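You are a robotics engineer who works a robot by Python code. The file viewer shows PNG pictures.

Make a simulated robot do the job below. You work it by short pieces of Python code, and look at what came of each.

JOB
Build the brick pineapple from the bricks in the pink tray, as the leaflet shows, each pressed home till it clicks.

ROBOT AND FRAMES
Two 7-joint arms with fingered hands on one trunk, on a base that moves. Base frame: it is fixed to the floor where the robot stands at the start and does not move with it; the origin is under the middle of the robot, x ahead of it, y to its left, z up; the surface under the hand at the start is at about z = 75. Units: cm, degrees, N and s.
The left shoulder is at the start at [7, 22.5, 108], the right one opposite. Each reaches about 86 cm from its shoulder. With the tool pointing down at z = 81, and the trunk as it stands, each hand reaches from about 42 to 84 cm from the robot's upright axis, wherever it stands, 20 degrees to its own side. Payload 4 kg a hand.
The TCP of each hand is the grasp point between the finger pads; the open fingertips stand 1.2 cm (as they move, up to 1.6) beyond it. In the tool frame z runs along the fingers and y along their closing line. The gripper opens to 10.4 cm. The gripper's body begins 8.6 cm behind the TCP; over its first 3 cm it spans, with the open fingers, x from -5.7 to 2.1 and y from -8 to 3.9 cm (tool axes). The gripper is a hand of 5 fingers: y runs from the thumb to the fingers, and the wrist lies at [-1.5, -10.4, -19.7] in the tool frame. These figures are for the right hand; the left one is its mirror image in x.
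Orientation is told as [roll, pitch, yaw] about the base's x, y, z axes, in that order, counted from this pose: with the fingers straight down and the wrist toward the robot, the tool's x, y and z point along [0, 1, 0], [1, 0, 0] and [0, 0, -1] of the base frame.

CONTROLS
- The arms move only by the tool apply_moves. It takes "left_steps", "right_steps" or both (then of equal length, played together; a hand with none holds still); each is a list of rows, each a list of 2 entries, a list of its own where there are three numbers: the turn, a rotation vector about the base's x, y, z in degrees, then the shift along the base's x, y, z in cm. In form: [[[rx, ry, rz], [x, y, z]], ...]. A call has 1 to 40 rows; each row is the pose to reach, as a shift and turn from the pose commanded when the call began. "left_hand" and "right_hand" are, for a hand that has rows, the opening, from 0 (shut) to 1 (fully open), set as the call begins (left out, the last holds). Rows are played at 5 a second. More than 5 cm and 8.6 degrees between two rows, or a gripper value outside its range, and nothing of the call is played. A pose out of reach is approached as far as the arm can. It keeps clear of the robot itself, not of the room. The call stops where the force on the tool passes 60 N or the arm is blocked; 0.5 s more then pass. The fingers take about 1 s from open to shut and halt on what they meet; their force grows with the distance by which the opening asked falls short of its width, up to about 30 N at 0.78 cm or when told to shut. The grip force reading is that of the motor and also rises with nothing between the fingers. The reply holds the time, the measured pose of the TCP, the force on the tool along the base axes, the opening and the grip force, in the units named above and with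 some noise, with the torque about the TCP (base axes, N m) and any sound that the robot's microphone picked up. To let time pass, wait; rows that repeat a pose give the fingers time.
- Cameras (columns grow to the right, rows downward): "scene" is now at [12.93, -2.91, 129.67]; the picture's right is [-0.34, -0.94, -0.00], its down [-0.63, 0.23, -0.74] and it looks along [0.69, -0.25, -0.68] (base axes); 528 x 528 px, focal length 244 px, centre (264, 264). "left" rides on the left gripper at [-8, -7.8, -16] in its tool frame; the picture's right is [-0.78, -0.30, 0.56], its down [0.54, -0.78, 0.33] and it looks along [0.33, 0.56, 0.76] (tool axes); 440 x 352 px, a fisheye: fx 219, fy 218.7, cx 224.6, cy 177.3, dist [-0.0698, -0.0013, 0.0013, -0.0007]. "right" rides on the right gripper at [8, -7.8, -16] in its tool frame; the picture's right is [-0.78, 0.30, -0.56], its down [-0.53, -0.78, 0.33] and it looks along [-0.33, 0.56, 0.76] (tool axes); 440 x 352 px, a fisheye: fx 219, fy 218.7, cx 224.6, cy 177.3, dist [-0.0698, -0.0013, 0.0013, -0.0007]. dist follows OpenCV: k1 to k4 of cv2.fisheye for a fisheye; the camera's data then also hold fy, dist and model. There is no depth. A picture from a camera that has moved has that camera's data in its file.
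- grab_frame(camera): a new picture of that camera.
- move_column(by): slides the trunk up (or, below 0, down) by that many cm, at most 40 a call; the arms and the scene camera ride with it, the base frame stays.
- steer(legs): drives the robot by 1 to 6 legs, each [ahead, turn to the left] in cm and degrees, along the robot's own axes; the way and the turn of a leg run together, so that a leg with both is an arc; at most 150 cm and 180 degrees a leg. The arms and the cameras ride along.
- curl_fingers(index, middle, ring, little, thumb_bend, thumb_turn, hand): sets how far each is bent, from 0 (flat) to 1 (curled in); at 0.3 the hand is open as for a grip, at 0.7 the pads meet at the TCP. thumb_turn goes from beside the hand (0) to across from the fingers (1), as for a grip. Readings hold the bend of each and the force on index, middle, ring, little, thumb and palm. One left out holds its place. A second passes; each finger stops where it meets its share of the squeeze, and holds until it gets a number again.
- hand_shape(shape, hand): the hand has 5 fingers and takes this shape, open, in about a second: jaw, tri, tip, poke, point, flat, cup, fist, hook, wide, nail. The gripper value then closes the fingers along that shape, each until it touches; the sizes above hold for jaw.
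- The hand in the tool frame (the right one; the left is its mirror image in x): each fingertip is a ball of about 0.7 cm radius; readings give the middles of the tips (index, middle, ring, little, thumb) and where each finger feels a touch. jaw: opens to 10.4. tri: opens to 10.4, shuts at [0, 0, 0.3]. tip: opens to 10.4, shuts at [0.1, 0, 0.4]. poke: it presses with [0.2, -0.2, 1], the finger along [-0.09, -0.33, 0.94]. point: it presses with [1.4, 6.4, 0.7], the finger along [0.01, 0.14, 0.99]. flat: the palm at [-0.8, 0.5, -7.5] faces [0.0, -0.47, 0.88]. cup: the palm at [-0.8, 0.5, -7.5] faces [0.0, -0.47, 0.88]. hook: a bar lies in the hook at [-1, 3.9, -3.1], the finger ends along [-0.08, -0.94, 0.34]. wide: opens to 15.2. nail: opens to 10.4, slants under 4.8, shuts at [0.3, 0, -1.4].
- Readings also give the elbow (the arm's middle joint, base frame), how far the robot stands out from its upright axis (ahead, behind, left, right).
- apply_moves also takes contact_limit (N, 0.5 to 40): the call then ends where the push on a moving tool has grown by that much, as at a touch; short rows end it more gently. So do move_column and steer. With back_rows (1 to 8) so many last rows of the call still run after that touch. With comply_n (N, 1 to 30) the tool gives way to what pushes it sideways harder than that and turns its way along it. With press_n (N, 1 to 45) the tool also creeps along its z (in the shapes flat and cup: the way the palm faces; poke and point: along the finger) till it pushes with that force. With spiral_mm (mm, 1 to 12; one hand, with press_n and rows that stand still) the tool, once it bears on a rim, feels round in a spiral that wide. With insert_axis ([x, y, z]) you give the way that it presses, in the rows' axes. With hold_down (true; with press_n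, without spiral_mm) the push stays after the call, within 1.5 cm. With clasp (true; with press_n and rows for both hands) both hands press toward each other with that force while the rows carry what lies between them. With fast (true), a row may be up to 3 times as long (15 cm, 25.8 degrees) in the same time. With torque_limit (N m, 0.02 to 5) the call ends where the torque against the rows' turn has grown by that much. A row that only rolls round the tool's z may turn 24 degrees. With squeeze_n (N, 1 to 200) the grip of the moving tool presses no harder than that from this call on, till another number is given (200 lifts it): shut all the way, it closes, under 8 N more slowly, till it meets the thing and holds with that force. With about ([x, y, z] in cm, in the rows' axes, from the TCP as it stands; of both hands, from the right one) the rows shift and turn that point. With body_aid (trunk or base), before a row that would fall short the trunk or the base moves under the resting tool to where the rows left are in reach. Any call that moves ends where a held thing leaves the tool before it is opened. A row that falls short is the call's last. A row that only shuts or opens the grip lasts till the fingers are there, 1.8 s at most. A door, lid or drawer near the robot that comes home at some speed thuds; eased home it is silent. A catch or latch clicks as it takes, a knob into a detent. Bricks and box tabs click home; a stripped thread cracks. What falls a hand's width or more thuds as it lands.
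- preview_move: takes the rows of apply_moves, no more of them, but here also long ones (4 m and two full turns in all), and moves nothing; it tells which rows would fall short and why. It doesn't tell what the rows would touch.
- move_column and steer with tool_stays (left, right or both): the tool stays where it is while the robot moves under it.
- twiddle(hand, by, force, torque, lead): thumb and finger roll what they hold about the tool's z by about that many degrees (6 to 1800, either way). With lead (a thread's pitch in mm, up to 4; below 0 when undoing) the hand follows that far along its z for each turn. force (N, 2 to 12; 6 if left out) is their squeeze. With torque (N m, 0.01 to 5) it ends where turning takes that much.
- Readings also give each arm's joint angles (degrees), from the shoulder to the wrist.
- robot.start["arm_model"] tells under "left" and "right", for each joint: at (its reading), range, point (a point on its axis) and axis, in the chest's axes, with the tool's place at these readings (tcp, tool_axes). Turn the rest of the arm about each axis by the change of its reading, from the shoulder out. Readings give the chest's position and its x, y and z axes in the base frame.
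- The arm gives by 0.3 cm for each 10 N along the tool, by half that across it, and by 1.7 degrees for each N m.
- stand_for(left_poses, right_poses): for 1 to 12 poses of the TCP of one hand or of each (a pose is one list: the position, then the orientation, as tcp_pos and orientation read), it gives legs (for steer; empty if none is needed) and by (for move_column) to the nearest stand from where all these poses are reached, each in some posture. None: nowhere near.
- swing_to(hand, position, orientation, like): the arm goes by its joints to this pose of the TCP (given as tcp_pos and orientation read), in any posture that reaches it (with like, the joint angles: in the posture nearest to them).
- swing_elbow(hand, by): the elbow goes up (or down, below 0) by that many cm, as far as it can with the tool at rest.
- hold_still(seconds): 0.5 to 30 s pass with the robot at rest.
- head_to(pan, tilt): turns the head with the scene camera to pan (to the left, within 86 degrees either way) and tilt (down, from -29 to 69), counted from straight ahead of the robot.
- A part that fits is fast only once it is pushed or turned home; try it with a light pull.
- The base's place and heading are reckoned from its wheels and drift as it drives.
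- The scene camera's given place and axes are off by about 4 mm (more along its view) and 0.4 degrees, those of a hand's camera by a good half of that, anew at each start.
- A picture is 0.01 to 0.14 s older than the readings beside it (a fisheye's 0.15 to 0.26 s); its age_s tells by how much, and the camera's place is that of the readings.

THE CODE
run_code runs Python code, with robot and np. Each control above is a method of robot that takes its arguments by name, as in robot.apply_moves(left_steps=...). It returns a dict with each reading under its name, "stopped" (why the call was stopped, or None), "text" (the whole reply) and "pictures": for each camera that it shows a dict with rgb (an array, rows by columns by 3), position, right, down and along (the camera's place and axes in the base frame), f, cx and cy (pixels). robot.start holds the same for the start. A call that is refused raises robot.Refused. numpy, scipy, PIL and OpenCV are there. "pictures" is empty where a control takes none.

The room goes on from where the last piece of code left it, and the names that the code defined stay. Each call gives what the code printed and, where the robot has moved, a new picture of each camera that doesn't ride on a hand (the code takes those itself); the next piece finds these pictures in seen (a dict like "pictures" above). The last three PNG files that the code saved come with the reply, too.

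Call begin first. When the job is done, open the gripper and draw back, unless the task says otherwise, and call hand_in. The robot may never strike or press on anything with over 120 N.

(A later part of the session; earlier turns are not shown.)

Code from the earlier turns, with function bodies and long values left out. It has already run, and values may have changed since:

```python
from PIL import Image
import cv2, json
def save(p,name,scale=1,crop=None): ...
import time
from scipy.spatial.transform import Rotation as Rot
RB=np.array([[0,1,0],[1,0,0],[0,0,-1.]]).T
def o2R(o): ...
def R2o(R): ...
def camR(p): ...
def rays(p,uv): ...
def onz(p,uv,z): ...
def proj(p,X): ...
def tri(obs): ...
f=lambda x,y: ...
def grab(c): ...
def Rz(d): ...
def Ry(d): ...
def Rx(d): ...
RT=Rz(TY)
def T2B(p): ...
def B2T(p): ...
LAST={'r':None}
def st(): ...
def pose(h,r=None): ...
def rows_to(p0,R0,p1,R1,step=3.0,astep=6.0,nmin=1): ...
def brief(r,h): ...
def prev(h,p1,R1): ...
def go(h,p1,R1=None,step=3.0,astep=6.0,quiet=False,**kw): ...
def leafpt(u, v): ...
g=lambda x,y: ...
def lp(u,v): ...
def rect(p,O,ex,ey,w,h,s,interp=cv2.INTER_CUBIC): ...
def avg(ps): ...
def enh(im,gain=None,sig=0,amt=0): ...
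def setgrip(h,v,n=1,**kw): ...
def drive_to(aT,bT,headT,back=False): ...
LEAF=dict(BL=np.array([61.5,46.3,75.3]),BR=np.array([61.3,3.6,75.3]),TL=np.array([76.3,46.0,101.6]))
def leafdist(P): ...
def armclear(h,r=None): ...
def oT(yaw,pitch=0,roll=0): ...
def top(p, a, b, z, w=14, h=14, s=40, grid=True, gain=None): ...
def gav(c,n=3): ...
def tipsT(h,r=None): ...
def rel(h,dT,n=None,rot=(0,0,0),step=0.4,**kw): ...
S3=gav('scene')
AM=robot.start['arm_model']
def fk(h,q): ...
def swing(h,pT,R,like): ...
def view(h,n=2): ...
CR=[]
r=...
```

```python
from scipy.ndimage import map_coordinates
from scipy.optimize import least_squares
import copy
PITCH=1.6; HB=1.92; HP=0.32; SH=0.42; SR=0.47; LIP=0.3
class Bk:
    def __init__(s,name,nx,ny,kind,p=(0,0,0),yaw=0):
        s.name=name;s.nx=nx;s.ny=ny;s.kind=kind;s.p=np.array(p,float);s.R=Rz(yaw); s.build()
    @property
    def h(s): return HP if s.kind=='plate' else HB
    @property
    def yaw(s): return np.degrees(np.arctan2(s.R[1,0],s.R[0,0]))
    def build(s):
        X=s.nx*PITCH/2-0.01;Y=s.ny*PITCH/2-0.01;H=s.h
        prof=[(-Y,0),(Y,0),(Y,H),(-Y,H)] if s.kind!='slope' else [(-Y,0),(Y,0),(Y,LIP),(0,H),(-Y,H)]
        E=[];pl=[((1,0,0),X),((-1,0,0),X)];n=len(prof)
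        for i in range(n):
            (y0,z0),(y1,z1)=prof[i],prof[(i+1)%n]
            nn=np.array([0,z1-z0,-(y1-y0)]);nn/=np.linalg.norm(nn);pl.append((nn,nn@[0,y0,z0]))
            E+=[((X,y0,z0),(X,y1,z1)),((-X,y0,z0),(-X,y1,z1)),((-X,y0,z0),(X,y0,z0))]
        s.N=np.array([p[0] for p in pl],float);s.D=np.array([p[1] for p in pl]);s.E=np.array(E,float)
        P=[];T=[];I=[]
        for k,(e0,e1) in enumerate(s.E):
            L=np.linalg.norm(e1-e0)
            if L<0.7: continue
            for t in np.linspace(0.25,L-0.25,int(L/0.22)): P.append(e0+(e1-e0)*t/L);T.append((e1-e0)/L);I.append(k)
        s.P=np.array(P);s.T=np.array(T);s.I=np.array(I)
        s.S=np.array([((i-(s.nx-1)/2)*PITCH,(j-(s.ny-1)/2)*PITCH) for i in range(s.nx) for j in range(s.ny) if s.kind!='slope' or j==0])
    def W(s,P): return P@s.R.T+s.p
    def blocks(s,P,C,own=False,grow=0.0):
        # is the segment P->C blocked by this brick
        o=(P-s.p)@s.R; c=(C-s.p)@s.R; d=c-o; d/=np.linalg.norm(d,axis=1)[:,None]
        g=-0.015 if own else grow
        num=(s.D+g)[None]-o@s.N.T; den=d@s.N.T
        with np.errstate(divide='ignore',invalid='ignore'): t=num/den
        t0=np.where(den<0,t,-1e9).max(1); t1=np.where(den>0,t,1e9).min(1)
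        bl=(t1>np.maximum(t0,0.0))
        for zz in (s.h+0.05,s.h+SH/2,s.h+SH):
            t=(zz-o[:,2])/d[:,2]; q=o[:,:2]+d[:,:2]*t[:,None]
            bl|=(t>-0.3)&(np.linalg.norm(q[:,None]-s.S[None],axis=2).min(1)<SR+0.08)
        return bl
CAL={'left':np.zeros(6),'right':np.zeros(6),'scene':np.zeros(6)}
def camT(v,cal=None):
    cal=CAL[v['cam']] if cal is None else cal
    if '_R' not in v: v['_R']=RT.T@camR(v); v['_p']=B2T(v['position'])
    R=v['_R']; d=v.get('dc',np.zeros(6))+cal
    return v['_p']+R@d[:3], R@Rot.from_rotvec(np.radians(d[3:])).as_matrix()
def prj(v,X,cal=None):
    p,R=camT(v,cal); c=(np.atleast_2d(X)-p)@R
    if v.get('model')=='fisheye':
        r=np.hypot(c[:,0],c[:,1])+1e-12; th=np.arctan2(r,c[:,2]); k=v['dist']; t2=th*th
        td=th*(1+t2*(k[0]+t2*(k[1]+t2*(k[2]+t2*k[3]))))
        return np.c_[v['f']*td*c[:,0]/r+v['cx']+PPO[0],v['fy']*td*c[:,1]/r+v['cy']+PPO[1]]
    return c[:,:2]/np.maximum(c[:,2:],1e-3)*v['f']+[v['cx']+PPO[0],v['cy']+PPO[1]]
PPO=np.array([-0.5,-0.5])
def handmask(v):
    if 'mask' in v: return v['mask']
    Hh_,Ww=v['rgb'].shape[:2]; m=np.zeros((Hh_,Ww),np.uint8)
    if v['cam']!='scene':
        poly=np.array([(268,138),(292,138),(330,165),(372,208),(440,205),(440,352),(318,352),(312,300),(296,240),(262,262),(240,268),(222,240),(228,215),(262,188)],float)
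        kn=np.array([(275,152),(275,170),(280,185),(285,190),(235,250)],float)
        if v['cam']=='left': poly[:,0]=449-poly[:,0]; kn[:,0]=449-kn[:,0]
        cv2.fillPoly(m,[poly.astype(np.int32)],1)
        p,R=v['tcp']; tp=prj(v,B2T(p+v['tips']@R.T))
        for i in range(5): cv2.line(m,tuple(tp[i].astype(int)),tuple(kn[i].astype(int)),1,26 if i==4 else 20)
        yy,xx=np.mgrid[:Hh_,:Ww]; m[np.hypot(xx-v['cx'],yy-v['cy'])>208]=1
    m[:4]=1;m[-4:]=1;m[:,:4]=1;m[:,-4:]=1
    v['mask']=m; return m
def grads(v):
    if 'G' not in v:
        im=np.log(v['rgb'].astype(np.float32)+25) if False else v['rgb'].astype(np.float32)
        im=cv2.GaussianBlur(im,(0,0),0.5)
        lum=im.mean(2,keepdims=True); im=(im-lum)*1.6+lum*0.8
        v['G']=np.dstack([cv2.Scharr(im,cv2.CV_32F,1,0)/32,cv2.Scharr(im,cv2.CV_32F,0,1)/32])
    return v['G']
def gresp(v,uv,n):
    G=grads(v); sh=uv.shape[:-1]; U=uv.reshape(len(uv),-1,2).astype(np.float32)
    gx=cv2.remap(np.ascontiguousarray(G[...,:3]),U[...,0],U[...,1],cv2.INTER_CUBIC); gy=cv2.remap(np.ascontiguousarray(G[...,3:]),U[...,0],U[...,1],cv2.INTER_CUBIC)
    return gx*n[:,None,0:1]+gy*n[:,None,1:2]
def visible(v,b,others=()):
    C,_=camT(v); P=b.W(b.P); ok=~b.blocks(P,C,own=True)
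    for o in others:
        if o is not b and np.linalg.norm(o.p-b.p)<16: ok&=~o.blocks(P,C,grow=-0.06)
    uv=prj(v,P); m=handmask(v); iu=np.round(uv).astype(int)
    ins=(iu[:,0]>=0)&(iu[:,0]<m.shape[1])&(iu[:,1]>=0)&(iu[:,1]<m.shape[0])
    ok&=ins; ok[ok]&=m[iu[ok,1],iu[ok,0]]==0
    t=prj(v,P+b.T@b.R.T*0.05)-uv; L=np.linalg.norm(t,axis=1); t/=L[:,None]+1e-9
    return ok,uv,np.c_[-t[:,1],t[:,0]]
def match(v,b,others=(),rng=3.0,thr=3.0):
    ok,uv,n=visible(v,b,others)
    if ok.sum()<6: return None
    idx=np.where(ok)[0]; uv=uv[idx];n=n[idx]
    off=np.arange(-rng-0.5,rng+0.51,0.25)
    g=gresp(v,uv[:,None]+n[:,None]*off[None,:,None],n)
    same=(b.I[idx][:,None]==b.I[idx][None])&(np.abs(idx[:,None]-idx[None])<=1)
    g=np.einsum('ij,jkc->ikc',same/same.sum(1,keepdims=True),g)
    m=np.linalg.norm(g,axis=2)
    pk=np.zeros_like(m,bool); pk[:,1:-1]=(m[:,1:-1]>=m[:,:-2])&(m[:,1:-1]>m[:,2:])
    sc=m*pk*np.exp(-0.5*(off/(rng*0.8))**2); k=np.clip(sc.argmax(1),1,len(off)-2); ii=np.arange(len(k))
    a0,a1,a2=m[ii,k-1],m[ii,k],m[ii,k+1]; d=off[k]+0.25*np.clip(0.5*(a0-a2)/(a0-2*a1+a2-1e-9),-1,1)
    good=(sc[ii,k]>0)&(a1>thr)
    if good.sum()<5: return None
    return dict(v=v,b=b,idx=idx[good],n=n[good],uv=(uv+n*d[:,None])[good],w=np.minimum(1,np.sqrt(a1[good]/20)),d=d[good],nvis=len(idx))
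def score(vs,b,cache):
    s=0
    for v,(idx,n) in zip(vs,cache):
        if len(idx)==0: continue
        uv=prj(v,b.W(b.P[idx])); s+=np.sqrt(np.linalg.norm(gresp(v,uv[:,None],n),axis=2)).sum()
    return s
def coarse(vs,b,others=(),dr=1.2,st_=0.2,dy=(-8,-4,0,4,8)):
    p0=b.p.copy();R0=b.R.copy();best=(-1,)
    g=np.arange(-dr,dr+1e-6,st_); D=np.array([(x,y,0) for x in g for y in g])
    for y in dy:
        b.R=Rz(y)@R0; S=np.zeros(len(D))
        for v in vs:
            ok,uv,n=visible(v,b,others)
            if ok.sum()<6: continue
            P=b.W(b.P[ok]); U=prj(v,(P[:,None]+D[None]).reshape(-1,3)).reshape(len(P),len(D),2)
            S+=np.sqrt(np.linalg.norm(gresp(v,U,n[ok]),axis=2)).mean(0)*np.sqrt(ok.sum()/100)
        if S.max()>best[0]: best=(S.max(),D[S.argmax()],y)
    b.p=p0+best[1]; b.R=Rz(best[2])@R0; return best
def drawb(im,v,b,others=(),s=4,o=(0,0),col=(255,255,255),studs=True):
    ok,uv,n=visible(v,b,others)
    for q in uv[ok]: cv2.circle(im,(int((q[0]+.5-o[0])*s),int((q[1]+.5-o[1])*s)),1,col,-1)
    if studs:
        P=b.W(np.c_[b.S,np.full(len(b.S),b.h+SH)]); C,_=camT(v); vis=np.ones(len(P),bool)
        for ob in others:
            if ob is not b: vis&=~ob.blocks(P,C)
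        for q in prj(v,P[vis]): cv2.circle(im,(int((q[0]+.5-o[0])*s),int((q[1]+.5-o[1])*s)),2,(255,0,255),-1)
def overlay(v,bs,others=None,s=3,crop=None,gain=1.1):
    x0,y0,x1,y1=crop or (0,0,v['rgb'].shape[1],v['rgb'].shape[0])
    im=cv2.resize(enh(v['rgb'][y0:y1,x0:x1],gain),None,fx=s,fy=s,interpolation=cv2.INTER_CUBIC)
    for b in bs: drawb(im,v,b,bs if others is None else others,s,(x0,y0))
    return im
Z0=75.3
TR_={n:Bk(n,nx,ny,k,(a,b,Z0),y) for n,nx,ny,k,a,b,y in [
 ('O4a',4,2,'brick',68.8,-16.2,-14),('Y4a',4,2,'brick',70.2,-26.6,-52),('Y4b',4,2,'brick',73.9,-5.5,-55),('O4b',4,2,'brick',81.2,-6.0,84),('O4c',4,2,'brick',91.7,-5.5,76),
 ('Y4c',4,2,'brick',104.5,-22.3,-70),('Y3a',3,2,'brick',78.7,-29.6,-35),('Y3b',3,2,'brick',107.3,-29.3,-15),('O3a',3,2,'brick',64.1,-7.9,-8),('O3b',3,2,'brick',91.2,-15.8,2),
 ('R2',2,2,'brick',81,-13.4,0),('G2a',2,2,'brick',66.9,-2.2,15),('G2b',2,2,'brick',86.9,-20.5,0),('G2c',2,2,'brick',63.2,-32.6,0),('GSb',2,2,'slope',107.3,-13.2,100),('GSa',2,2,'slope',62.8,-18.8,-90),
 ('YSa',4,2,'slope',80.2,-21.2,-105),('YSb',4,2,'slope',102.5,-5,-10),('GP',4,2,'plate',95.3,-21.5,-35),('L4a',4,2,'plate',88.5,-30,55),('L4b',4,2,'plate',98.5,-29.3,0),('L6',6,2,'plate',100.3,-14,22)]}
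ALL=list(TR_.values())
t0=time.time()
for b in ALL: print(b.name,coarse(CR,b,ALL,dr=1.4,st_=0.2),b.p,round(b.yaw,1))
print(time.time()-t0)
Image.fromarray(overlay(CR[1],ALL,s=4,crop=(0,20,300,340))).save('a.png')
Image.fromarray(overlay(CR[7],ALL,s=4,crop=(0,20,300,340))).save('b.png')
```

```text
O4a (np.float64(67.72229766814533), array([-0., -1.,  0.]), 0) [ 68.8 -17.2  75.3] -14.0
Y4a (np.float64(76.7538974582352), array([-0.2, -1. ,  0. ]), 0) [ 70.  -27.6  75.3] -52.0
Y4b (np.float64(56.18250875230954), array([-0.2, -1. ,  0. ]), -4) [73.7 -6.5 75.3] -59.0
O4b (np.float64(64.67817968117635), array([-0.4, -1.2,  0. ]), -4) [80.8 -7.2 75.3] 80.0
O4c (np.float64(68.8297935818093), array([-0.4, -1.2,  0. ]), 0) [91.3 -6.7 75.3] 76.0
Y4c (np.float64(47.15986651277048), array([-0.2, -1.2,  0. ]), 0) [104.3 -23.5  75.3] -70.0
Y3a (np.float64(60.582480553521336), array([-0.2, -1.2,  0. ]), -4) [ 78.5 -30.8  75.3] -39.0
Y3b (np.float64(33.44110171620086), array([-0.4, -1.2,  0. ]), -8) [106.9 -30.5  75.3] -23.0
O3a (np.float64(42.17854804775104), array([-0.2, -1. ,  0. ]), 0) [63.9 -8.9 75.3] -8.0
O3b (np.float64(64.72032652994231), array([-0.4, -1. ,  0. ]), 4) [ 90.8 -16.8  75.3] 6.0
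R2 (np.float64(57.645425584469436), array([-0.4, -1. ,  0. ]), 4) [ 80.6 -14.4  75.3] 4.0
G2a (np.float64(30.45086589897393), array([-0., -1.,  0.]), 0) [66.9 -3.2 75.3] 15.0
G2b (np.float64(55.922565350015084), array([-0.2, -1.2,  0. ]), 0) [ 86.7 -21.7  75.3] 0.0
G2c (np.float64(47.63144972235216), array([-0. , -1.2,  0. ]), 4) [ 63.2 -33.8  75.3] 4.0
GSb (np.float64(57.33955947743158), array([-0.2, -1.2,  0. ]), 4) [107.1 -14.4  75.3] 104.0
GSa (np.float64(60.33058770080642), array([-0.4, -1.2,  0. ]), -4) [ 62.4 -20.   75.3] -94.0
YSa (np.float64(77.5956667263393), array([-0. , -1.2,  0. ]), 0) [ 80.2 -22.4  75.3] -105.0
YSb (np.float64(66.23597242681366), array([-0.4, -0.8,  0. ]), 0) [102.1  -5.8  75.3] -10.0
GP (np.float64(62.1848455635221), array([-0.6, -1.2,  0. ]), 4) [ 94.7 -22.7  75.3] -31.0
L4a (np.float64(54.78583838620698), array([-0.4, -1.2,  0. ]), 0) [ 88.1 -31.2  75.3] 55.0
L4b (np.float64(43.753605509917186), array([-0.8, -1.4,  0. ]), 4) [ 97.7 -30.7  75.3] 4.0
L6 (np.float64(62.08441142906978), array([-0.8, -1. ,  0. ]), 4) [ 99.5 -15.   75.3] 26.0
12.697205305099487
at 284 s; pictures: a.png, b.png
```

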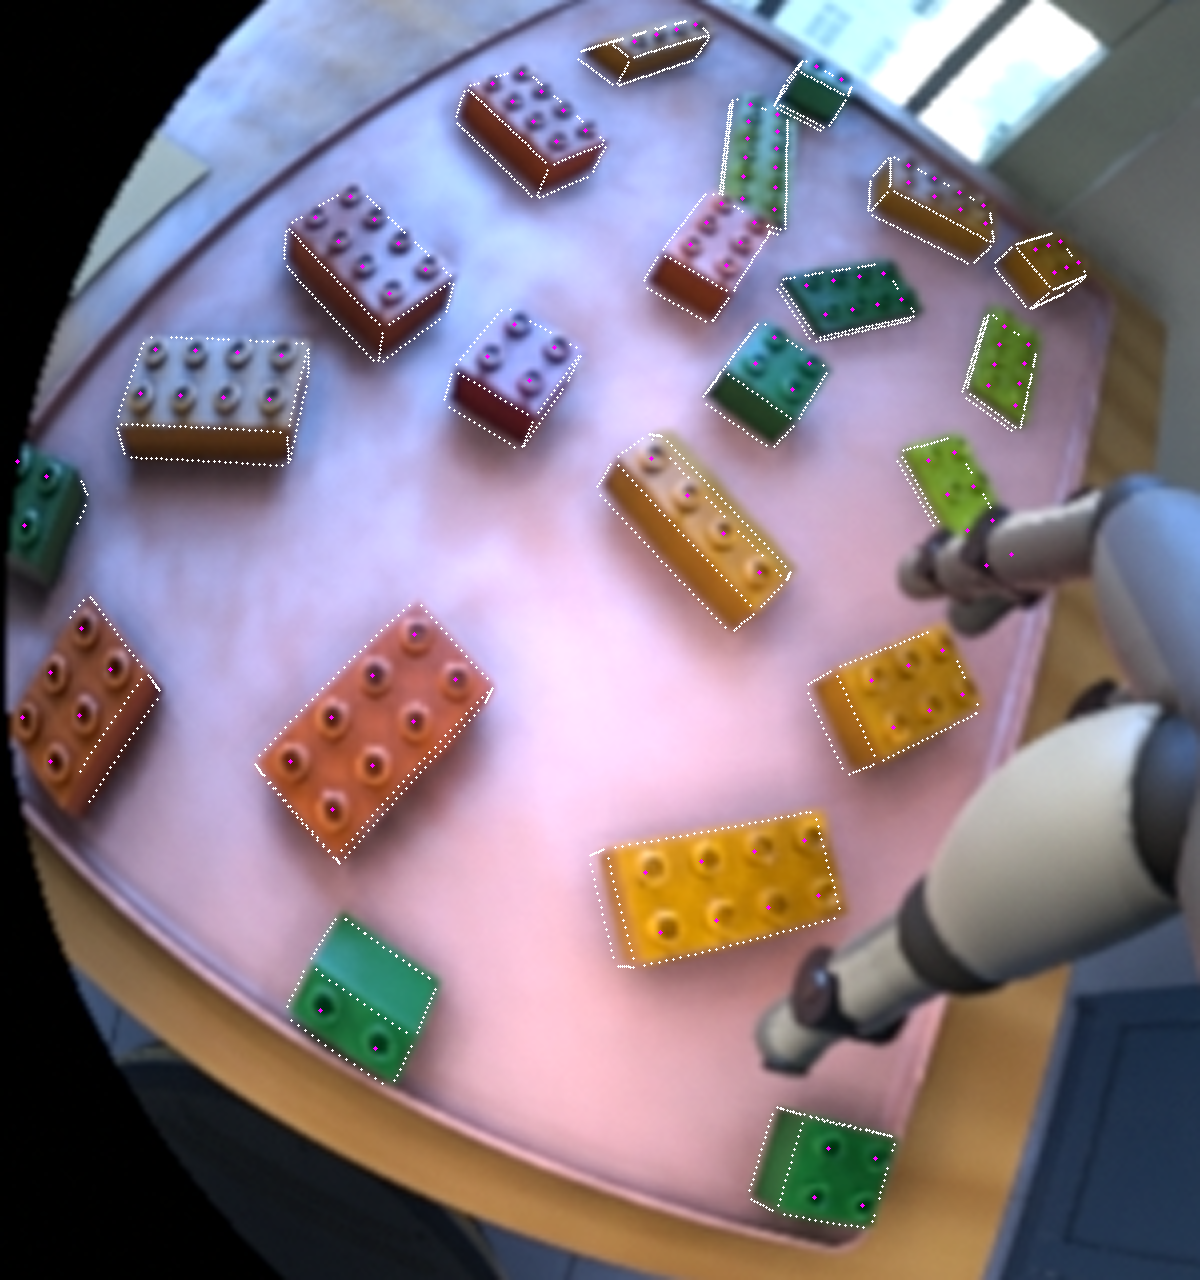

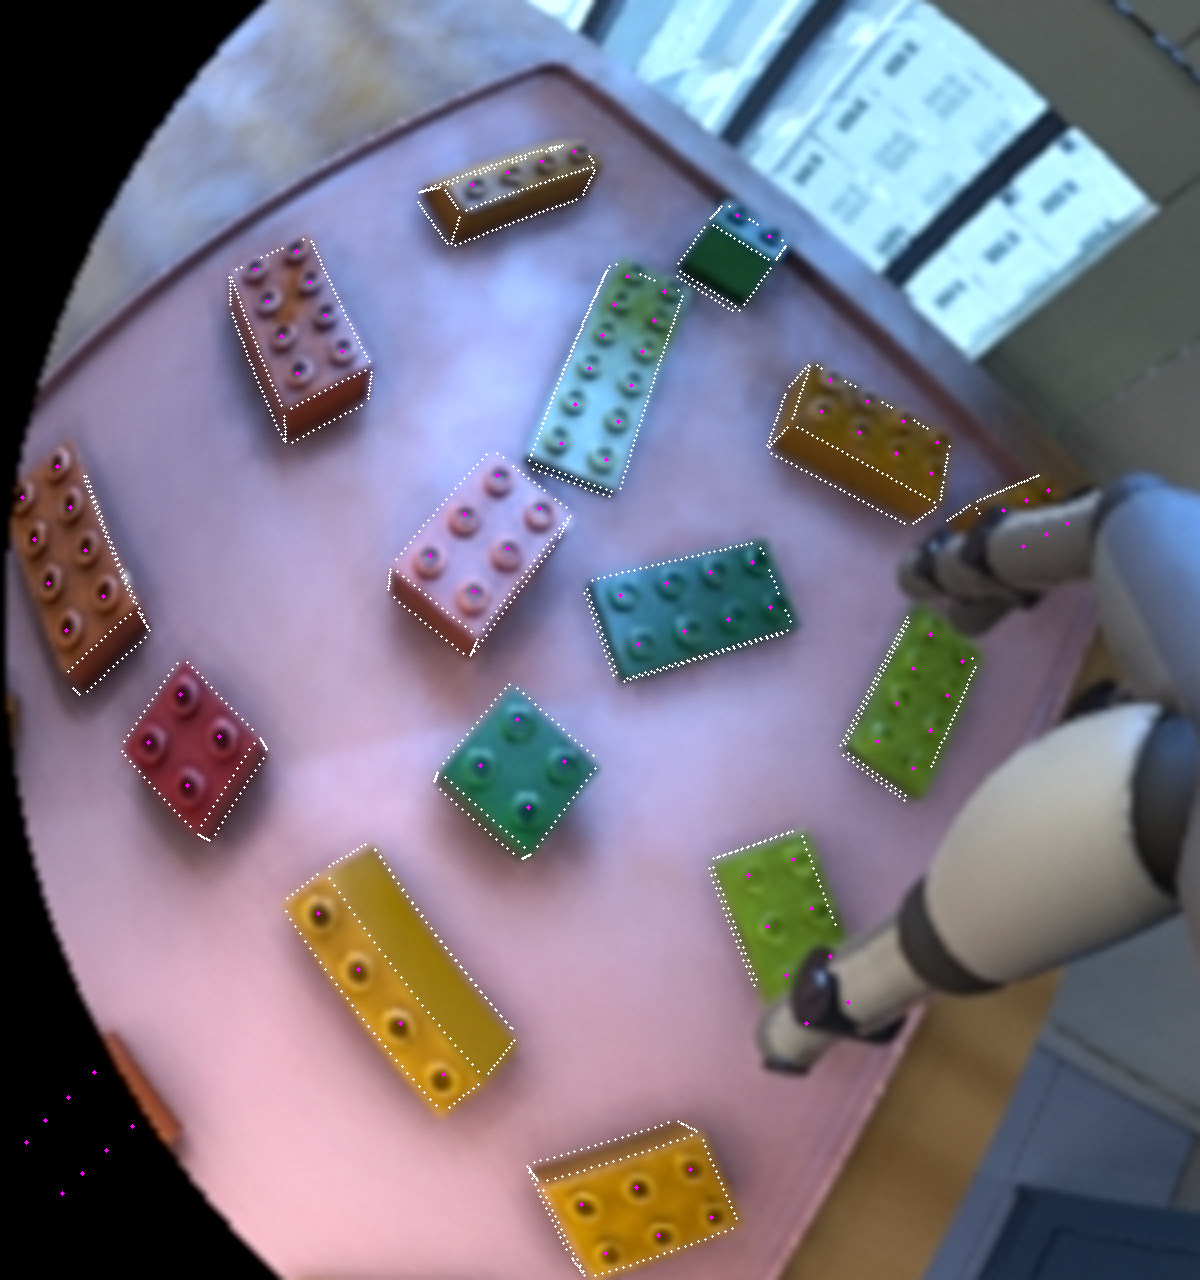

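```python
import scipy.sparse as sp
def resid(m): return ((prj(m['v'],m['b'].W(m['b'].P[m['idx']]))-m['uv'])*m['n']).sum(1)
def solve(ms,params,iters=2,c=0.5,verbose=False):
    # params: list of (apply(delta), affects(m), eps, prior_fn or None, sigma)
    for it in range(iters):
        r0=[resid(m) for m in ms]; o=np.r_[0,np.cumsum([len(r) for r in r0])]
        r=np.concatenate(r0); w=np.concatenate([m['w']*m.get('wv',1) for m in ms])/np.sqrt(1+(r/c)**2)/0.6
        J=np.zeros((len(r),len(params)))
        for j,(ap,af,eps,pf,sg) in enumerate(params):
            ap(eps)
            for i,m in enumerate(ms):
                if af(m): J[o[i]:o[i+1],j]=(resid(m)-r0[i])/eps
            ap(-eps)
        Jw=J*w[:,None]; H=Jw.T@Jw; g=Jw.T@(r*w)
        for j,(ap,af,eps,pf,sg) in enumerate(params):
            H[j,j]+=1/sg**2
            if pf: g[j]+=pf()/sg**2
        d=-np.linalg.solve(H,g)
        for j,p in enumerate(params): p[0](d[j])
    r=np.concatenate([resid(m) for m in ms])
    return np.median(np.abs(r))*1.48,len(r),np.sqrt(np.diag(np.linalg.inv(H)))
def P_tr(bs,ax,pf=None,sg=5):
    ax=np.array(ax,float)
    def ap(d):
        for b in bs: b.p=b.p+ax*d
    return (ap,lambda m:m['b'] in bs,0.01,pf,sg)
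def P_rot(bs,ax,cen=None,pf=None,sg=20):
    ax=np.array(ax,float)
    def ap(d):
        Q=Rot.from_rotvec(ax*np.radians(d)).as_matrix(); c=bs[0].p.copy() if cen is None else cen()
        for b in bs: b.p=c+Q@(b.p-c); b.R=Q@b.R
    return (ap,lambda m:m['b'] in bs,0.1,pf,sg)
def P_cal(cam,i):
    def ap(d): CAL[cam][i]+=d
    return (ap,lambda m:m['v']['cam']==cam,0.01,lambda:CAL[cam][i],0.3)
def P_view(v,i,sg):
    v.setdefault('dc',np.zeros(6))
    def ap(d): v['dc'][i]+=d
    return (ap,lambda m:m['v'] is v,0.01,lambda:v['dc'][i],sg)
def planar(bs): return [p for b in bs for p in (P_tr([b],(1,0,0)),P_tr([b],(0,1,0)),P_rot([b],(0,0,1)))]
def matches(vs,bs,others,rng,maxd=45): 
    return [m for v in vs for b in bs if np.linalg.norm(camT(v)[0]-b.p)<(maxd if v['cam']!='scene' else 200) for m in [match(v,b,others,rng)] if m]
BRK=[b for b in ALL if b.kind!='plate']; PLT=[b for b in ALL if b.kind=='plate']
par=planar(ALL)+[P_tr(BRK,(0,0,1)),P_tr(PLT,(0,0,1))]+[P_cal('right',i) for i in range(6)]
for rng in (3,2.5,2,1.5,1.5):
    ms=matches(CR,ALL,ALL,rng); s=solve(ms,par); print(rng,s[:2],CAL['right'],BRK[0].p[2],PLT[0].p[2])
print(s[2][-8:])
for v in CR:
    mv=[m for m in ms if m['v'] is v]
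    s0=np.median(np.abs(np.concatenate([resid(m) for m in mv])))*1.48
    s=solve(mv,[P_view(v,i,0.3) for i in range(6)],3); print(round(s0,2),round(s[0],2),v['dc']); v['dc'][:]=0
```

```text
3 (np.float64(0.7542898418194344), 23506) [ 0.09 -0.09 -0.23 -0.18 -0.1   0.07] 75.54631289946228 75.46516150542476
2.5 (np.float64(0.6748177614785194), 23301) [ 0.13 -0.13 -0.32 -0.24 -0.12  0.08] 75.6340317372087 75.58780569623548
2 (np.float64(0.6475141121982785), 23072) [ 0.14 -0.14 -0.36 -0.26 -0.11  0.08] 75.67620796942813 75.67087687413486
1.5 (np.float64(0.6239877063263742), 22620) [ 0.15 -0.15 -0.38 -0.27 -0.11  0.08] 75.69949486889415 75.71547987846854
1.5 (np.float64(0.6207489134409464), 22608) [ 0.16 -0.15 -0.4  -0.28 -0.11  0.08] 75.71270893201314 75.742312620945
[0.01 0.01 0.01 0.01 0.01 0.01 0.01 0.01]
0.47 0.4 [ 0.19 -0.14  0.09 -0.24 -0.31  0.02]
0.81 0.46 [-0.1  -0.02 -0.05 -0.16  0.13 -0.14]
0.66 0.5 [ 0.03 -0.09 -0.04 -0.2  -0.16  0.  ]
0.46 0.44 [-0.01 -0.02 -0.02 -0.1   0.   -0.02]
0.57 0.47 [ 0.09  0.03  0.02 -0.01 -0.11  0.01]
0.78 0.51 [ 0.01 -0.05 -0.05  0.06 -0.08  0.02]
0.53 0.43 [ 0.09  0.02 -0.01  0.06 -0.18  0.03]
0.58 0.45 [ 0.03  0.    0.13  0.02 -0.2  -0.03]
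0.68 0.45 [ 0.25 -0.04 -0.02 -0.07 -0.28 -0.03]
0.87 0.44 [ 0.   -0.17  0.02 -0.19 -0.18 -0.04]
0.83 0.5 [ 0.05 -0.04 -0.01 -0.16  0.05 -0.16]
0.5 0.44 [-0.01 -0.08  0.02 -0.1   0.01  0.02]
0.48 0.42 [-0.01 -0.08  0.04 -0.2   0.03 -0.04]
at 284 s; pictures: none, as the robot has not moved
```

```python
for v in CR:
    mv=[m for m in ms if m['v'] is v]; solve(mv,[P_view(v,i,0.1) for i in range(6)],2)
ms=matches(CR,ALL,ALL,2)
def edgeclass(m):
    b=m['b'];P=b.P[m['idx']];C=(camT(m['v'])[0]-b.p)@b.R
    on=np.abs(P@b.N.T-b.D)<1e-3; front=(C@b.N.T-b.D)>0
    nf=(on&front[None]).sum(1)
    cen=prj(m['v'],b.W(np.array([[0,0,b.h/2]])))[0]; sgn=np.sign(((m['uv']-cen)*m['n']).sum(1))
    lev=np.where(P[:,2]<1e-3,0,np.where(P[:,2]>b.h-1e-3,2,1))
    return nf,lev,sgn
from collections import defaultdict
acc=defaultdict(list)
for m in ms:
    nf,lev,sg=edgeclass(m); r=-resid(m)*sg
    for a_,b_,c_ in zip(nf,lev,r): acc[(m['b'].kind,int(a_),int(b_))].append(c_)
for k in sorted(acc): print(k,len(acc[k]),np.round(np.percentile(acc[k],[25,50,75]),2))
v=CR[3]; 
Image.fromarray(np.hstack([overlay(v,ALL,s=7,crop=(50,140,180,270),gain=1.3),cv2.resize(enh(v['rgb'][140:270,50:180],1.3),None,fx=7,fy=7,interpolation=cv2.INTER_CUBIC)])).save('a.png')
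```

```text
('brick', 0, 0) 34 [-0.22 -0.12  0.09]
('brick', 0, 1) 59 [-0.22  0.14  0.34]
('brick', 1, 0) 4220 [-0.53 -0.29 -0.08]
('brick', 1, 1) 2022 [-0.51 -0.31 -0.11]
('brick', 1, 2) 4112 [-0.49 -0.23 -0.01]
('brick', 2, 1) 716 [-0.14  0.16  0.74]
('brick', 2, 2) 4027 [-0.08  0.13  0.37]
('plate', 0, 0) 132 [-0.45 -0.07  0.17]
('plate', 1, 0) 1311 [-0.4  -0.17  0.14]
('plate', 1, 2) 1294 [-0.1   0.29  0.71]
('plate', 2, 2) 1335 [0.15 0.58 0.92]
('slope', 0, 0) 44 [-0.48 -0.45  0.25]
('slope', 0, 1) 3 [0.26 0.31 1.21]
('slope', 1, 0) 913 [-0.51 -0.21 -0.04]
('slope', 1, 1) 969 [-0.25  0.15  0.7 ]
('slope', 1, 2) 437 [-0.38 -0.13  0.14]
('slope', 2, 1) 468 [-0.35  0.02  0.56]
('slope', 2, 2) 1003 [-0.04  0.21  0.41]
at 284 s; pictures: a.png
```

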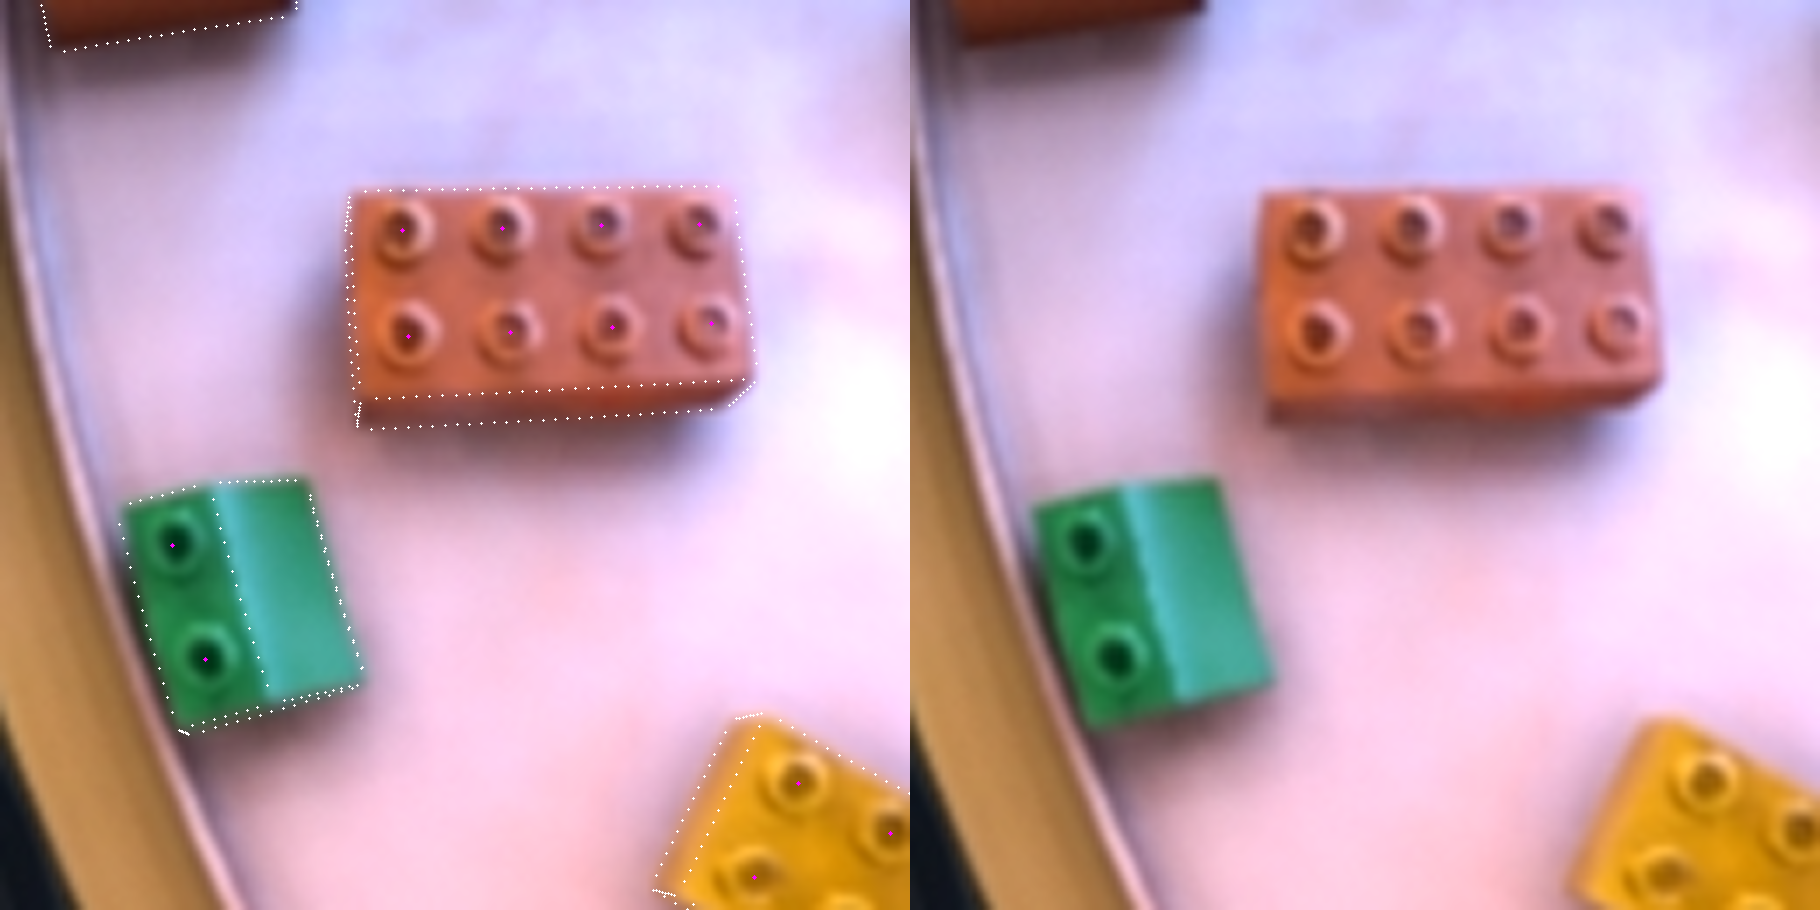

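```python
def match(v,b,others=(),rng=3.0,thr=3.0):
    ok,uv_all,n=visible(v,b,others)
    if ok.sum()<6: return None
    C=(camT(v)[0]-b.p)@b.R; on=np.abs(b.P@b.N.T-b.D)<1e-3; nf=(on&((C@b.N.T-b.D)>0)[None]).sum(1)
    ok&=nf>0
    # inner edges too near to a parallel visible edge are dropped
    idx=np.where(ok)[0]
    if len(idx)<6: return None
    dd=np.linalg.norm(uv_all[idx][:,None]-uv_all[idx][None],axis=2); par=np.abs(n[idx]@n[idx].T)>0.9; oth=b.I[idx][:,None]!=b.I[idx][None]
    near=((dd<2.8)&par&oth).any(1)
    idx=idx[~(near&(nf[idx]==2))]
    if len(idx)<6: return None
    uv=uv_all[idx];n=n[idx]
    cen=prj(v,b.W(np.array([[0,0,b.h/2]])))[0]; n=n*np.sign(((uv-cen)*n).sum(1)+1e-9)[:,None]
    off=np.arange(-rng-0.5,rng+0.51,0.25)
    g=gresp(v,uv[:,None]+n[:,None]*off[None,:,None],n)
    same=(b.I[idx][:,None]==b.I[idx][None])&(np.abs(idx[:,None]-idx[None])<=1)
    g=np.einsum('ij,jkc->ikc',same/same.sum(1,keepdims=True),g)
    m=np.linalg.norm(g,axis=2)
    pk=np.zeros_like(m,bool); pk[:,1:-1]=(m[:,1:-1]>=m[:,:-2])&(m[:,1:-1]>m[:,2:])
    sc=m*pk*np.exp(-0.5*(off/(rng*0.8))**2); k=np.clip(sc.argmax(1),1,len(off)-2); ii=np.arange(len(k))
    a0,a1,a2=m[ii,k-1],m[ii,k],m[ii,k+1]; d=off[k]+0.25*np.clip(0.5*(a0-a2)/(a0-2*a1+a2-1e-9),-1,1)
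    d=d+np.where(nf[idx]==1,BIAS[v['cam']],0)
    good=(sc[ii,k]>0)&(a1>thr)
    if good.sum()<5: return None
    return dict(v=v,b=b,idx=idx[good],n=n[good],uv=(uv+n*d[:,None])[good],w=np.minimum(1,np.sqrt(a1[good]/20)),d=d[good],nvis=len(idx))
BIAS={'right':0.25,'left':0.25,'scene':0.1}
r=setgrip('right',0.05,5)
go('right',T2B([72,-22,78.5]),oT(0),step=1.5,contact_limit=3)
r=rel('right',[0,0,-2.6],step=0.12,contact_limit=1.5); brief(r,'right'); r=st(); print(tipsT('right'),r['right_mean force'],r['right_finger forces'])
Vt=view('right')
rel('right',[0,0,8],step=2)
go('right',T2B([70,-48,98]),oT(0)); r=setgrip('right',1,3)
Image.fromarray(overlay(Vt,ALL,s=4,crop=(40,60,300,330))).save('a.png')
```

```text
right T [ 71.89 -21.97  78.46] o [0.1, -0.2, -19.4] F [-0.4, 0.1, 0.1] w 0.62 stop None {}
  err 0.12 0.2
right T [ 71.88 -21.87  76.51] o [0.3, -0.3, -19.2] F [-2.2, -0.3, 15.5] w 0.65 stop None {}
[[ 72.79 -21.    76.15]
 [ 72.84 -22.86  76.12]
 [ 71.27 -24.45  82.01]
 [ 71.02 -25.72  82.75]
 [ 70.78 -21.89  76.25]] [-1.09, 0.04, 11.51] [0.2, 0.2, 0.0, 0.1, 0.2, 0.1]
right T [ 70.19 -48.01  98.11] o [0.2, -0.3, -19.3] F [0.7, -1.7, 0.3] w 0.68 stop None {}
  err 0.22 0.4
at 304 s; pictures: scene, a.png
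```

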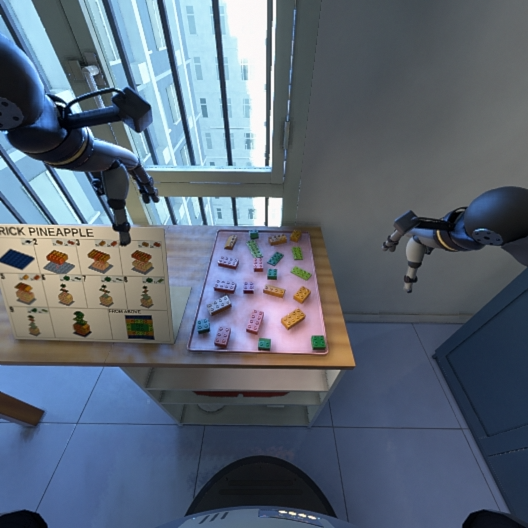

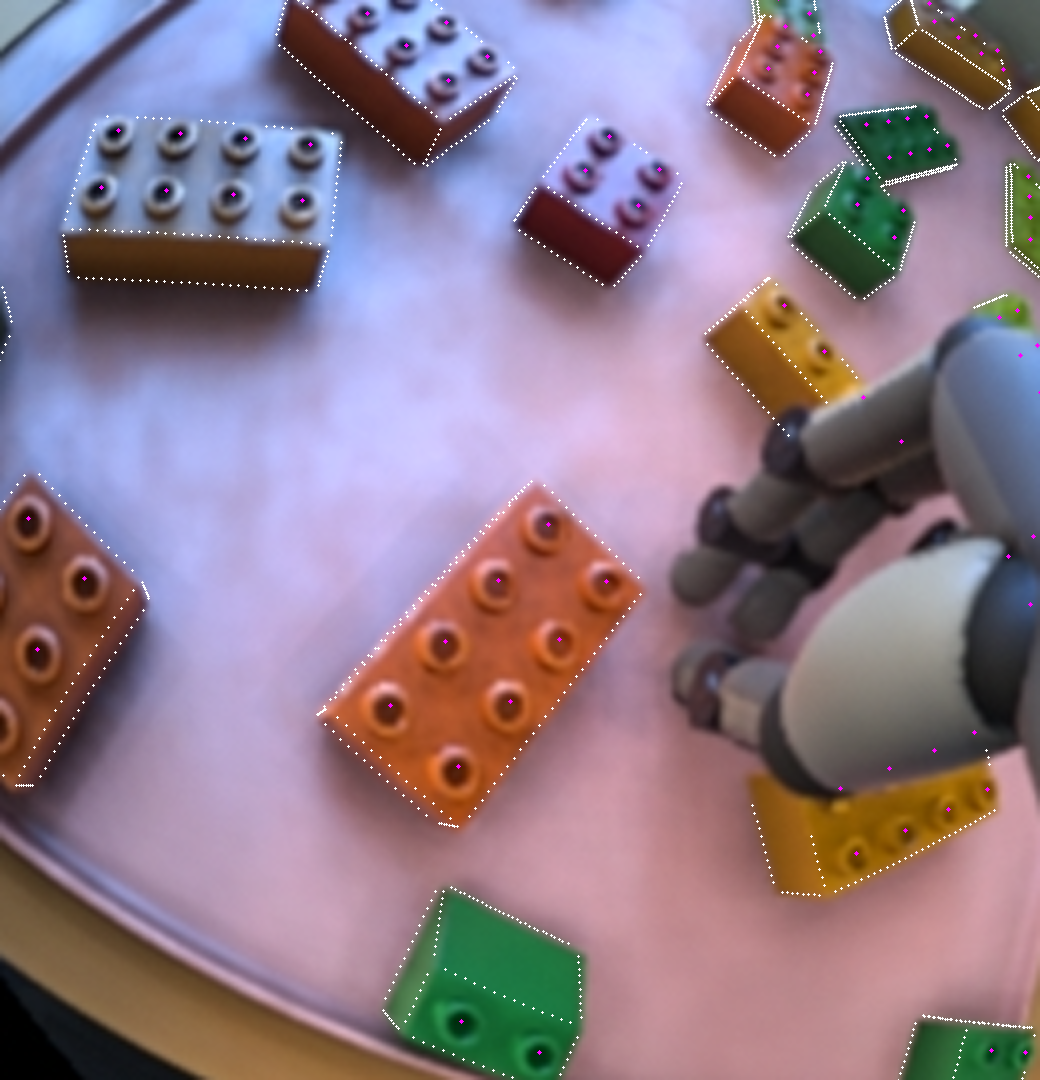

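```python
LEAF={k:v+np.array([0.8,-0.3,0]) for k,v in LEAF.items()}
CL=[]
go('left',T2B([70,-12,104]),oT(0)); armclear('left')
for (a,b,z,yaw,pit,rol) in [(72,-16,92,0,0,0),(70,-18,83,0,0,0),(70,-16,83,30,0,0),(70,-22,83,-30,0,0),(69,-26,83,-70,0,0),(76,-24,86,-10,15,0),(72,-22,86,-10,0,-18),(72,-22,86,-20,-18,0),(72,-22,86,-20,0,15),(80,-22,84,0,0,0)]:
    R=RT@Rx(rol)@Ry(pit)@Rz(yaw)@RB
    r=go('left',T2B([a,b,z]),R,quiet=True); armclear('left')
    CL.append(view('left'))
go('left',T2B([68,-12,96]),oT(0)); armclear('left')
```

```text
left T [ 69.98 -11.8  104.06] o [-0.2, -0.1, -19.0] F [0.4, -0.4, 0.9] w 9.55 stop None {}
  err 0.21 0.4
left elbow [ 54.02  18.55 113.64] wrist [ 59.54 -10.29 123.74] forearm-leaf 25.9 cam-leaf 32.8 hand-leaf 16.5 q [88.9, 30.9, -70.2, 115.4, 60.2, -100.2, 74.2]
left elbow [ 55.04  15.56 108.03] wrist [ 61.74 -14.6  111.79] forearm-leaf 20.4 cam-leaf 30.6 hand-leaf 19.1 q [79.8, 25.2, -81.2, 110.1, 46.4, -90.8, 78.8]
left elbow [ 54.46  14.04 103.27] wrist [ 59.7  -16.46 102.59] forearm-leaf 18.4 cam-leaf 31.2 hand-leaf 20.8 q [71.6, 22.8, -88.6, 109.6, 35.4, -86.7, 85.3]
left elbow [ 54.96  10.65 101.29] wrist [ 60.23 -20.17 102.63] forearm-leaf 17.9 cam-leaf 30.9 hand-leaf 19.6 q [68.2, 16.2, -84.9, 104.1, 34.4, -107.8, 107.5]
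left elbow [ 54.52  15.02 104.27] wrist [ 61.62 -15.36 102.82] forearm-leaf 17.7 cam-leaf 31.5 hand-leaf 22.3 q [73.5, 24.1, -89.7, 106.6, 43.1, -65.9, 58.0]
left elbow [ 55.85  13.23 106.54] wrist [ 66.85 -15.89 102.58] forearm-leaf 15.6 cam-leaf 28.6 hand-leaf 21.1 q [78.3, 20.7, -93.3, 94.8, 75.8, -46.8, 4.1]
left elbow [ 58.09   7.61 110.16] wrist [ 71.47 -20.6  107.64] forearm-leaf 16.8 cam-leaf 33.9 hand-leaf 24.7 q [84.7, 10.3, -91.8, 79.9, 67.3, -72.8, 61.9]
left elbow [ 53.94  16.95 105.97] wrist [ 61.99 -12.89 103.83] forearm-leaf 17.8 cam-leaf 29.4 hand-leaf 20.7 q [76.5, 28.2, -91.0, 108.7, 39.6, -60.9, 86.0]
left elbow [ 55.9   13.83 107.08] wrist [ 57.15 -16.93 101.87] forearm-leaf 19.6 cam-leaf 33.5 hand-leaf 23.6 q [79.9, 21.8, -100.3, 113.5, 20.3, -73.8, 82.2]
left elbow [ 57.67   8.14 110.68] wrist [ 62.59 -22.28 106.23] forearm-leaf 19.7 cam-leaf 36.1 hand-leaf 25.1 q [85.9, 11.7, -97.5, 98.3, 49.8, -81.6, 65.5]
left elbow [ 57.53   7.99 107.3 ] wrist [ 69.68 -20.63 103.78] forearm-leaf 16.1 cam-leaf 33.3 hand-leaf 24.2 q [80.8, 11.4, -93.3, 83.5, 45.6, -73.6, 78.2]
left T [ 67.9  -11.83  96.07] o [0.1, -0.2, -19.3] F [-0.2, -0.3, 0.1] w 9.55 stop None {}
  err 0.21 0.2
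left elbow [ 53.01  20.38 113.1 ] wrist [ 57.43 -10.37 115.74] forearm-leaf 25.0 cam-leaf 30.3 hand-leaf 15.8 q [91.1, 34.5, -84.8, 122.0, 56.8, -90.9, 83.7]
at 339 s; pictures: scene
```

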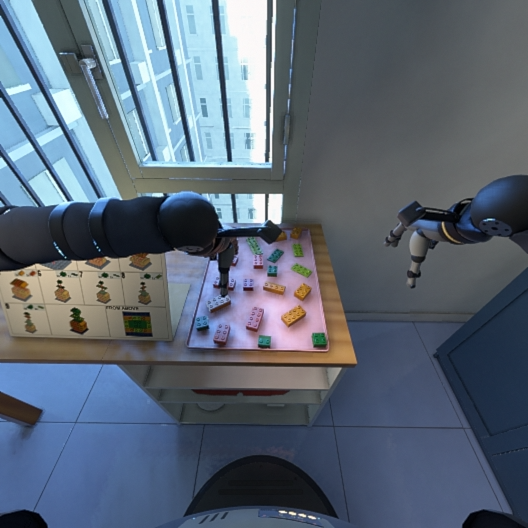

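```python
S4=gav('scene'); S4['cam']='scene'; S3['cam']='scene'
for v in CR: v['dc']=np.zeros(6)
for rng in (6,5,4,3,2):
    ms=matches(CL,ALL,ALL,rng); s=solve(ms,[P_cal('left',i) for i in range(6)]); print(s[:2],CAL['left'])
VV=CR+CL
def viewpars(vs): return [P_view(v,i,0.004 if i<3 else 0.008) for v in vs for i in range(6)]
par=planar(ALL)+[P_tr(BRK,(0,0,1)),P_tr(PLT,(0,0,1))]+[P_cal(c,i) for c in('right','left') for i in range(6)]
t0=time.time()
for rng in (2.5,2,2,1.5):
    ms=matches(VV,ALL,ALL,rng,38); s=solve(ms,par,2); print(rng,s[:2],CAL['right'],CAL['left'],BRK[0].p[2],PLT[0].p[2],time.time()-t0)
for v in VV:
    mv=[m for m in ms if m['v'] is v]
    s0=np.median(np.abs(np.concatenate([resid(m) for m in mv])))*1.48
    s=solve(mv,[P_view(v,i,0.1) for i in range(6)],3); p1,R1=camT(v); dc=v['dc'].copy(); v['dc'][:]=0; p0,R0=camT(v)
    tc=B2T(v['tcp'][0]); dtcp=p1+R1@R0.T@(tc-p0)-tc
    print(v['cam'],round(s0,2),round(s[0],2),'dTCP',dtcp,'drot',Rot.from_matrix(R1@R0.T).as_rotvec(degrees=True))
```

```text
(np.float64(1.4210127503477281), 12478) [-0.14  0.03 -0.36  0.08 -0.13 -0.  ]
(np.float64(0.938768228384982), 12421) [-0.2  -0.01 -0.52  0.04 -0.2   0.07]
(np.float64(0.8459263715978192), 12479) [-0.25 -0.01 -0.57  0.05 -0.18  0.07]
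(np.float64(0.8120150731612762), 12366) [-0.27  0.   -0.58  0.06 -0.16  0.06]
(np.float64(0.7736462753752178), 11994) [-0.29  0.01 -0.59  0.06 -0.14  0.05]
2.5 (np.float64(0.6724732590489436), 25922) [ 0.07 -0.11 -0.31 -0.24 -0.05  0.11] [-0.28  0.08 -0.5   0.14 -0.06  0.03] 75.61463834719758 75.74387643176341 3.50260591506958
2 (np.float64(0.6440166176367405), 25567) [ 0.04 -0.08 -0.27 -0.22 -0.05  0.12] [-0.28  0.11 -0.46  0.16 -0.02  0.02] 75.56602966775381 75.73768050344505 6.712922811508179
2 (np.float64(0.6425914415656646), 25677) [ 0.03 -0.07 -0.25 -0.2  -0.06  0.13] [-0.27  0.12 -0.44  0.17 -0.01  0.01] 75.54043068552112 75.73378851353793 9.642521381378174
1.5 (np.float64(0.6198515479826032), 25069) [ 0.02 -0.06 -0.23 -0.2  -0.06  0.14] [-0.27  0.13 -0.43  0.17 -0.01  0.01] 75.52980284122265 75.73131898824471 12.1829354763031
right 0.38 0.3 dTCP [ 0.03 -0.   -0.02] drot [ 0.04  0.05 -0.06]
right 0.81 0.25 dTCP [-0.07  0.04 -0.03] drot [-0.15  0.12 -0.02]
right 0.6 0.34 dTCP [0.01 0.09 0.04] drot [ 0.02  0.14 -0.12]
right 0.35 0.32 dTCP [-0.02 -0.    0.01] drot [-0.09 -0.   -0.03]
right 0.84 0.34 dTCP [0.07 0.01 0.02] drot [-0.21 -0.14 -0.07]
right 0.54 0.39 dTCP [-0.05  0.    0.06] drot [-0.1   0.03  0.02]
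right 0.4 0.39 dTCP [0.01 0.01 0.01] drot [-0.02  0.07  0.03]
right 0.45 0.36 dTCP [ 0.03 -0.02 -0.12] drot [0.18 0.03 0.03]
right 0.8 0.35 dTCP [ 0.11 -0.08  0.11] drot [0.   0.2  0.01]
right 0.57 0.38 dTCP [0.04 0.07 0.02] drot [0.   0.13 0.08]
right 0.94 0.36 dTCP [-0.06 -0.06  0.09] drot [-0.29  0.02 -0.08]
right 0.65 0.32 dTCP [ 0.03  0.12 -0.03] drot [-0.17 -0.06 -0.08]
right 0.47 0.34 dTCP [ 0.05  0.01 -0.06] drot [-0.19  0.01 -0.07]
left 0.44 0.27 dTCP [ 0.07 -0.03 -0.05] drot [-0.03  0.07  0.02]
left 0.61 0.36 dTCP [ 0.02 -0.03  0.13] drot [-0.    0.02 -0.01]
left 0.52 0.36 dTCP [-0.04  0.   -0.02] drot [-0.03  0.01 -0.03]
left 0.68 0.3 dTCP [-0.06 -0.08  0.02] drot [ 0.01 -0.06  0.02]
left 1.24 0.42 dTCP [-0.13 -0.12  0.03] drot [ 0.04 -0.01  0.04]
left 0.84 0.4 dTCP [-0.11 -0.05  0.01] drot [0.09 0.05 0.06]
left 0.89 0.38 dTCP [ 0.11 -0.02  0.09] drot [ 0.04  0.12 -0.02]
left 0.59 0.34 dTCP [-0.    0.04  0.03] drot [0.05 0.08 0.07]
left 0.61 0.29 dTCP [0.07 0.   0.02] drot [ 0.05 -0.02 -0.08]
left 0.83 0.4 dTCP [-0.1  -0.01  0.05] drot [ 0.06  0.03 -0.02]
at 342 s; pictures: none, as the robot has not moved
```

```python
ms=matches(VV,BRK,ALL,2,40)
for v in VV: solve([m for m in ms if m['v'] is v],[P_view(v,i,0.1) for i in range(6)],3)
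def escore(vs,bs):
    s=[]
    for v in vs:
        for b in bs:
            if np.linalg.norm(camT(v)[0]-b.p)>38: continue
            m=match(v,b,ALL,2)
            if m: s+=list(np.minimum(np.abs(resid(m)),1))
    return np.mean(s),len(s)
z0=BRK[0].p[2]
for hp in (0.2,0.32,0.42,0.5,0.64,0.8):
    HP=hp
    for b in PLT: b.build(); b.p[2]=z0
    for k in range(2): solve(matches(VV,PLT,ALL,2,38),planar(PLT)+[P_tr(PLT,(0,0,1))],2)
    print('HP',hp,escore(VV,PLT),PLT[0].p[2])
for hb in (1.8,1.92,2.04):
    HB=hb
    for b in BRK: b.build()
    for k in range(1): solve(matches(VV,BRK,ALL,2,38),planar(BRK)+[P_tr(BRK,(0,0,1))],2)
    print('HB',hb,escore(VV,BRK),BRK[0].p[2])
HB=1.92
for b in BRK: b.build()
solve(matches(VV,BRK,ALL,2,38),planar(BRK)+[P_tr(BRK,(0,0,1))],2)
SL=[b for b in BRK if b.kind=='slope']
for lip in (0.05,0.2,0.34,0.5):
    LIP=lip
    for b in SL: b.build()
    print('LIP',lip,escore(VV,SL))
Image.fromarray(np.hstack([cv2.resize(enh(Vt['rgb'][60:150,230:320],1.4),None,fx=7,fy=7,interpolation=cv2.INTER_CUBIC),cv2.resize(enh(CR[7]['rgb'][115:205,120:210],1.4),None,fx=7,fy=7,interpolation=cv2.INTER_CUBIC)])).save('a.png')
```

```text
HP 0.2 (np.float64(0.4952281412720986), 2173) 75.64318376114316
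HP 0.32 (np.float64(0.451632959107158), 2163) 75.64207182468772
HP 0.42 (np.float64(0.3843979583371892), 2094) 75.62554881059144
HP 0.5 (np.float64(0.32106029301010847), 2087) 75.59837922414151
HP 0.64 (np.float64(0.27446291923239563), 2171) 75.51948234202217
HP 0.8 (np.float64(0.31983611408809465), 2559) 75.40859153223548
HB 1.8 (np.float64(0.33847440752705377), 23598) 75.6013925823715
HB 1.92 (np.float64(0.32764738456737796), 23621) 75.53321608003712
HB 2.04 (np.float64(0.3699743972852993), 23899) 75.45719091585492
LIP 0.05 (np.float64(0.4335631453944571), 4591)
LIP 0.2 (np.float64(0.42625509749694784), 4616)
LIP 0.34 (np.float64(0.40630867718525787), 4665)
LIP 0.5 (np.float64(0.36212088153571625), 4670)
at 342 s; pictures: a.png
```

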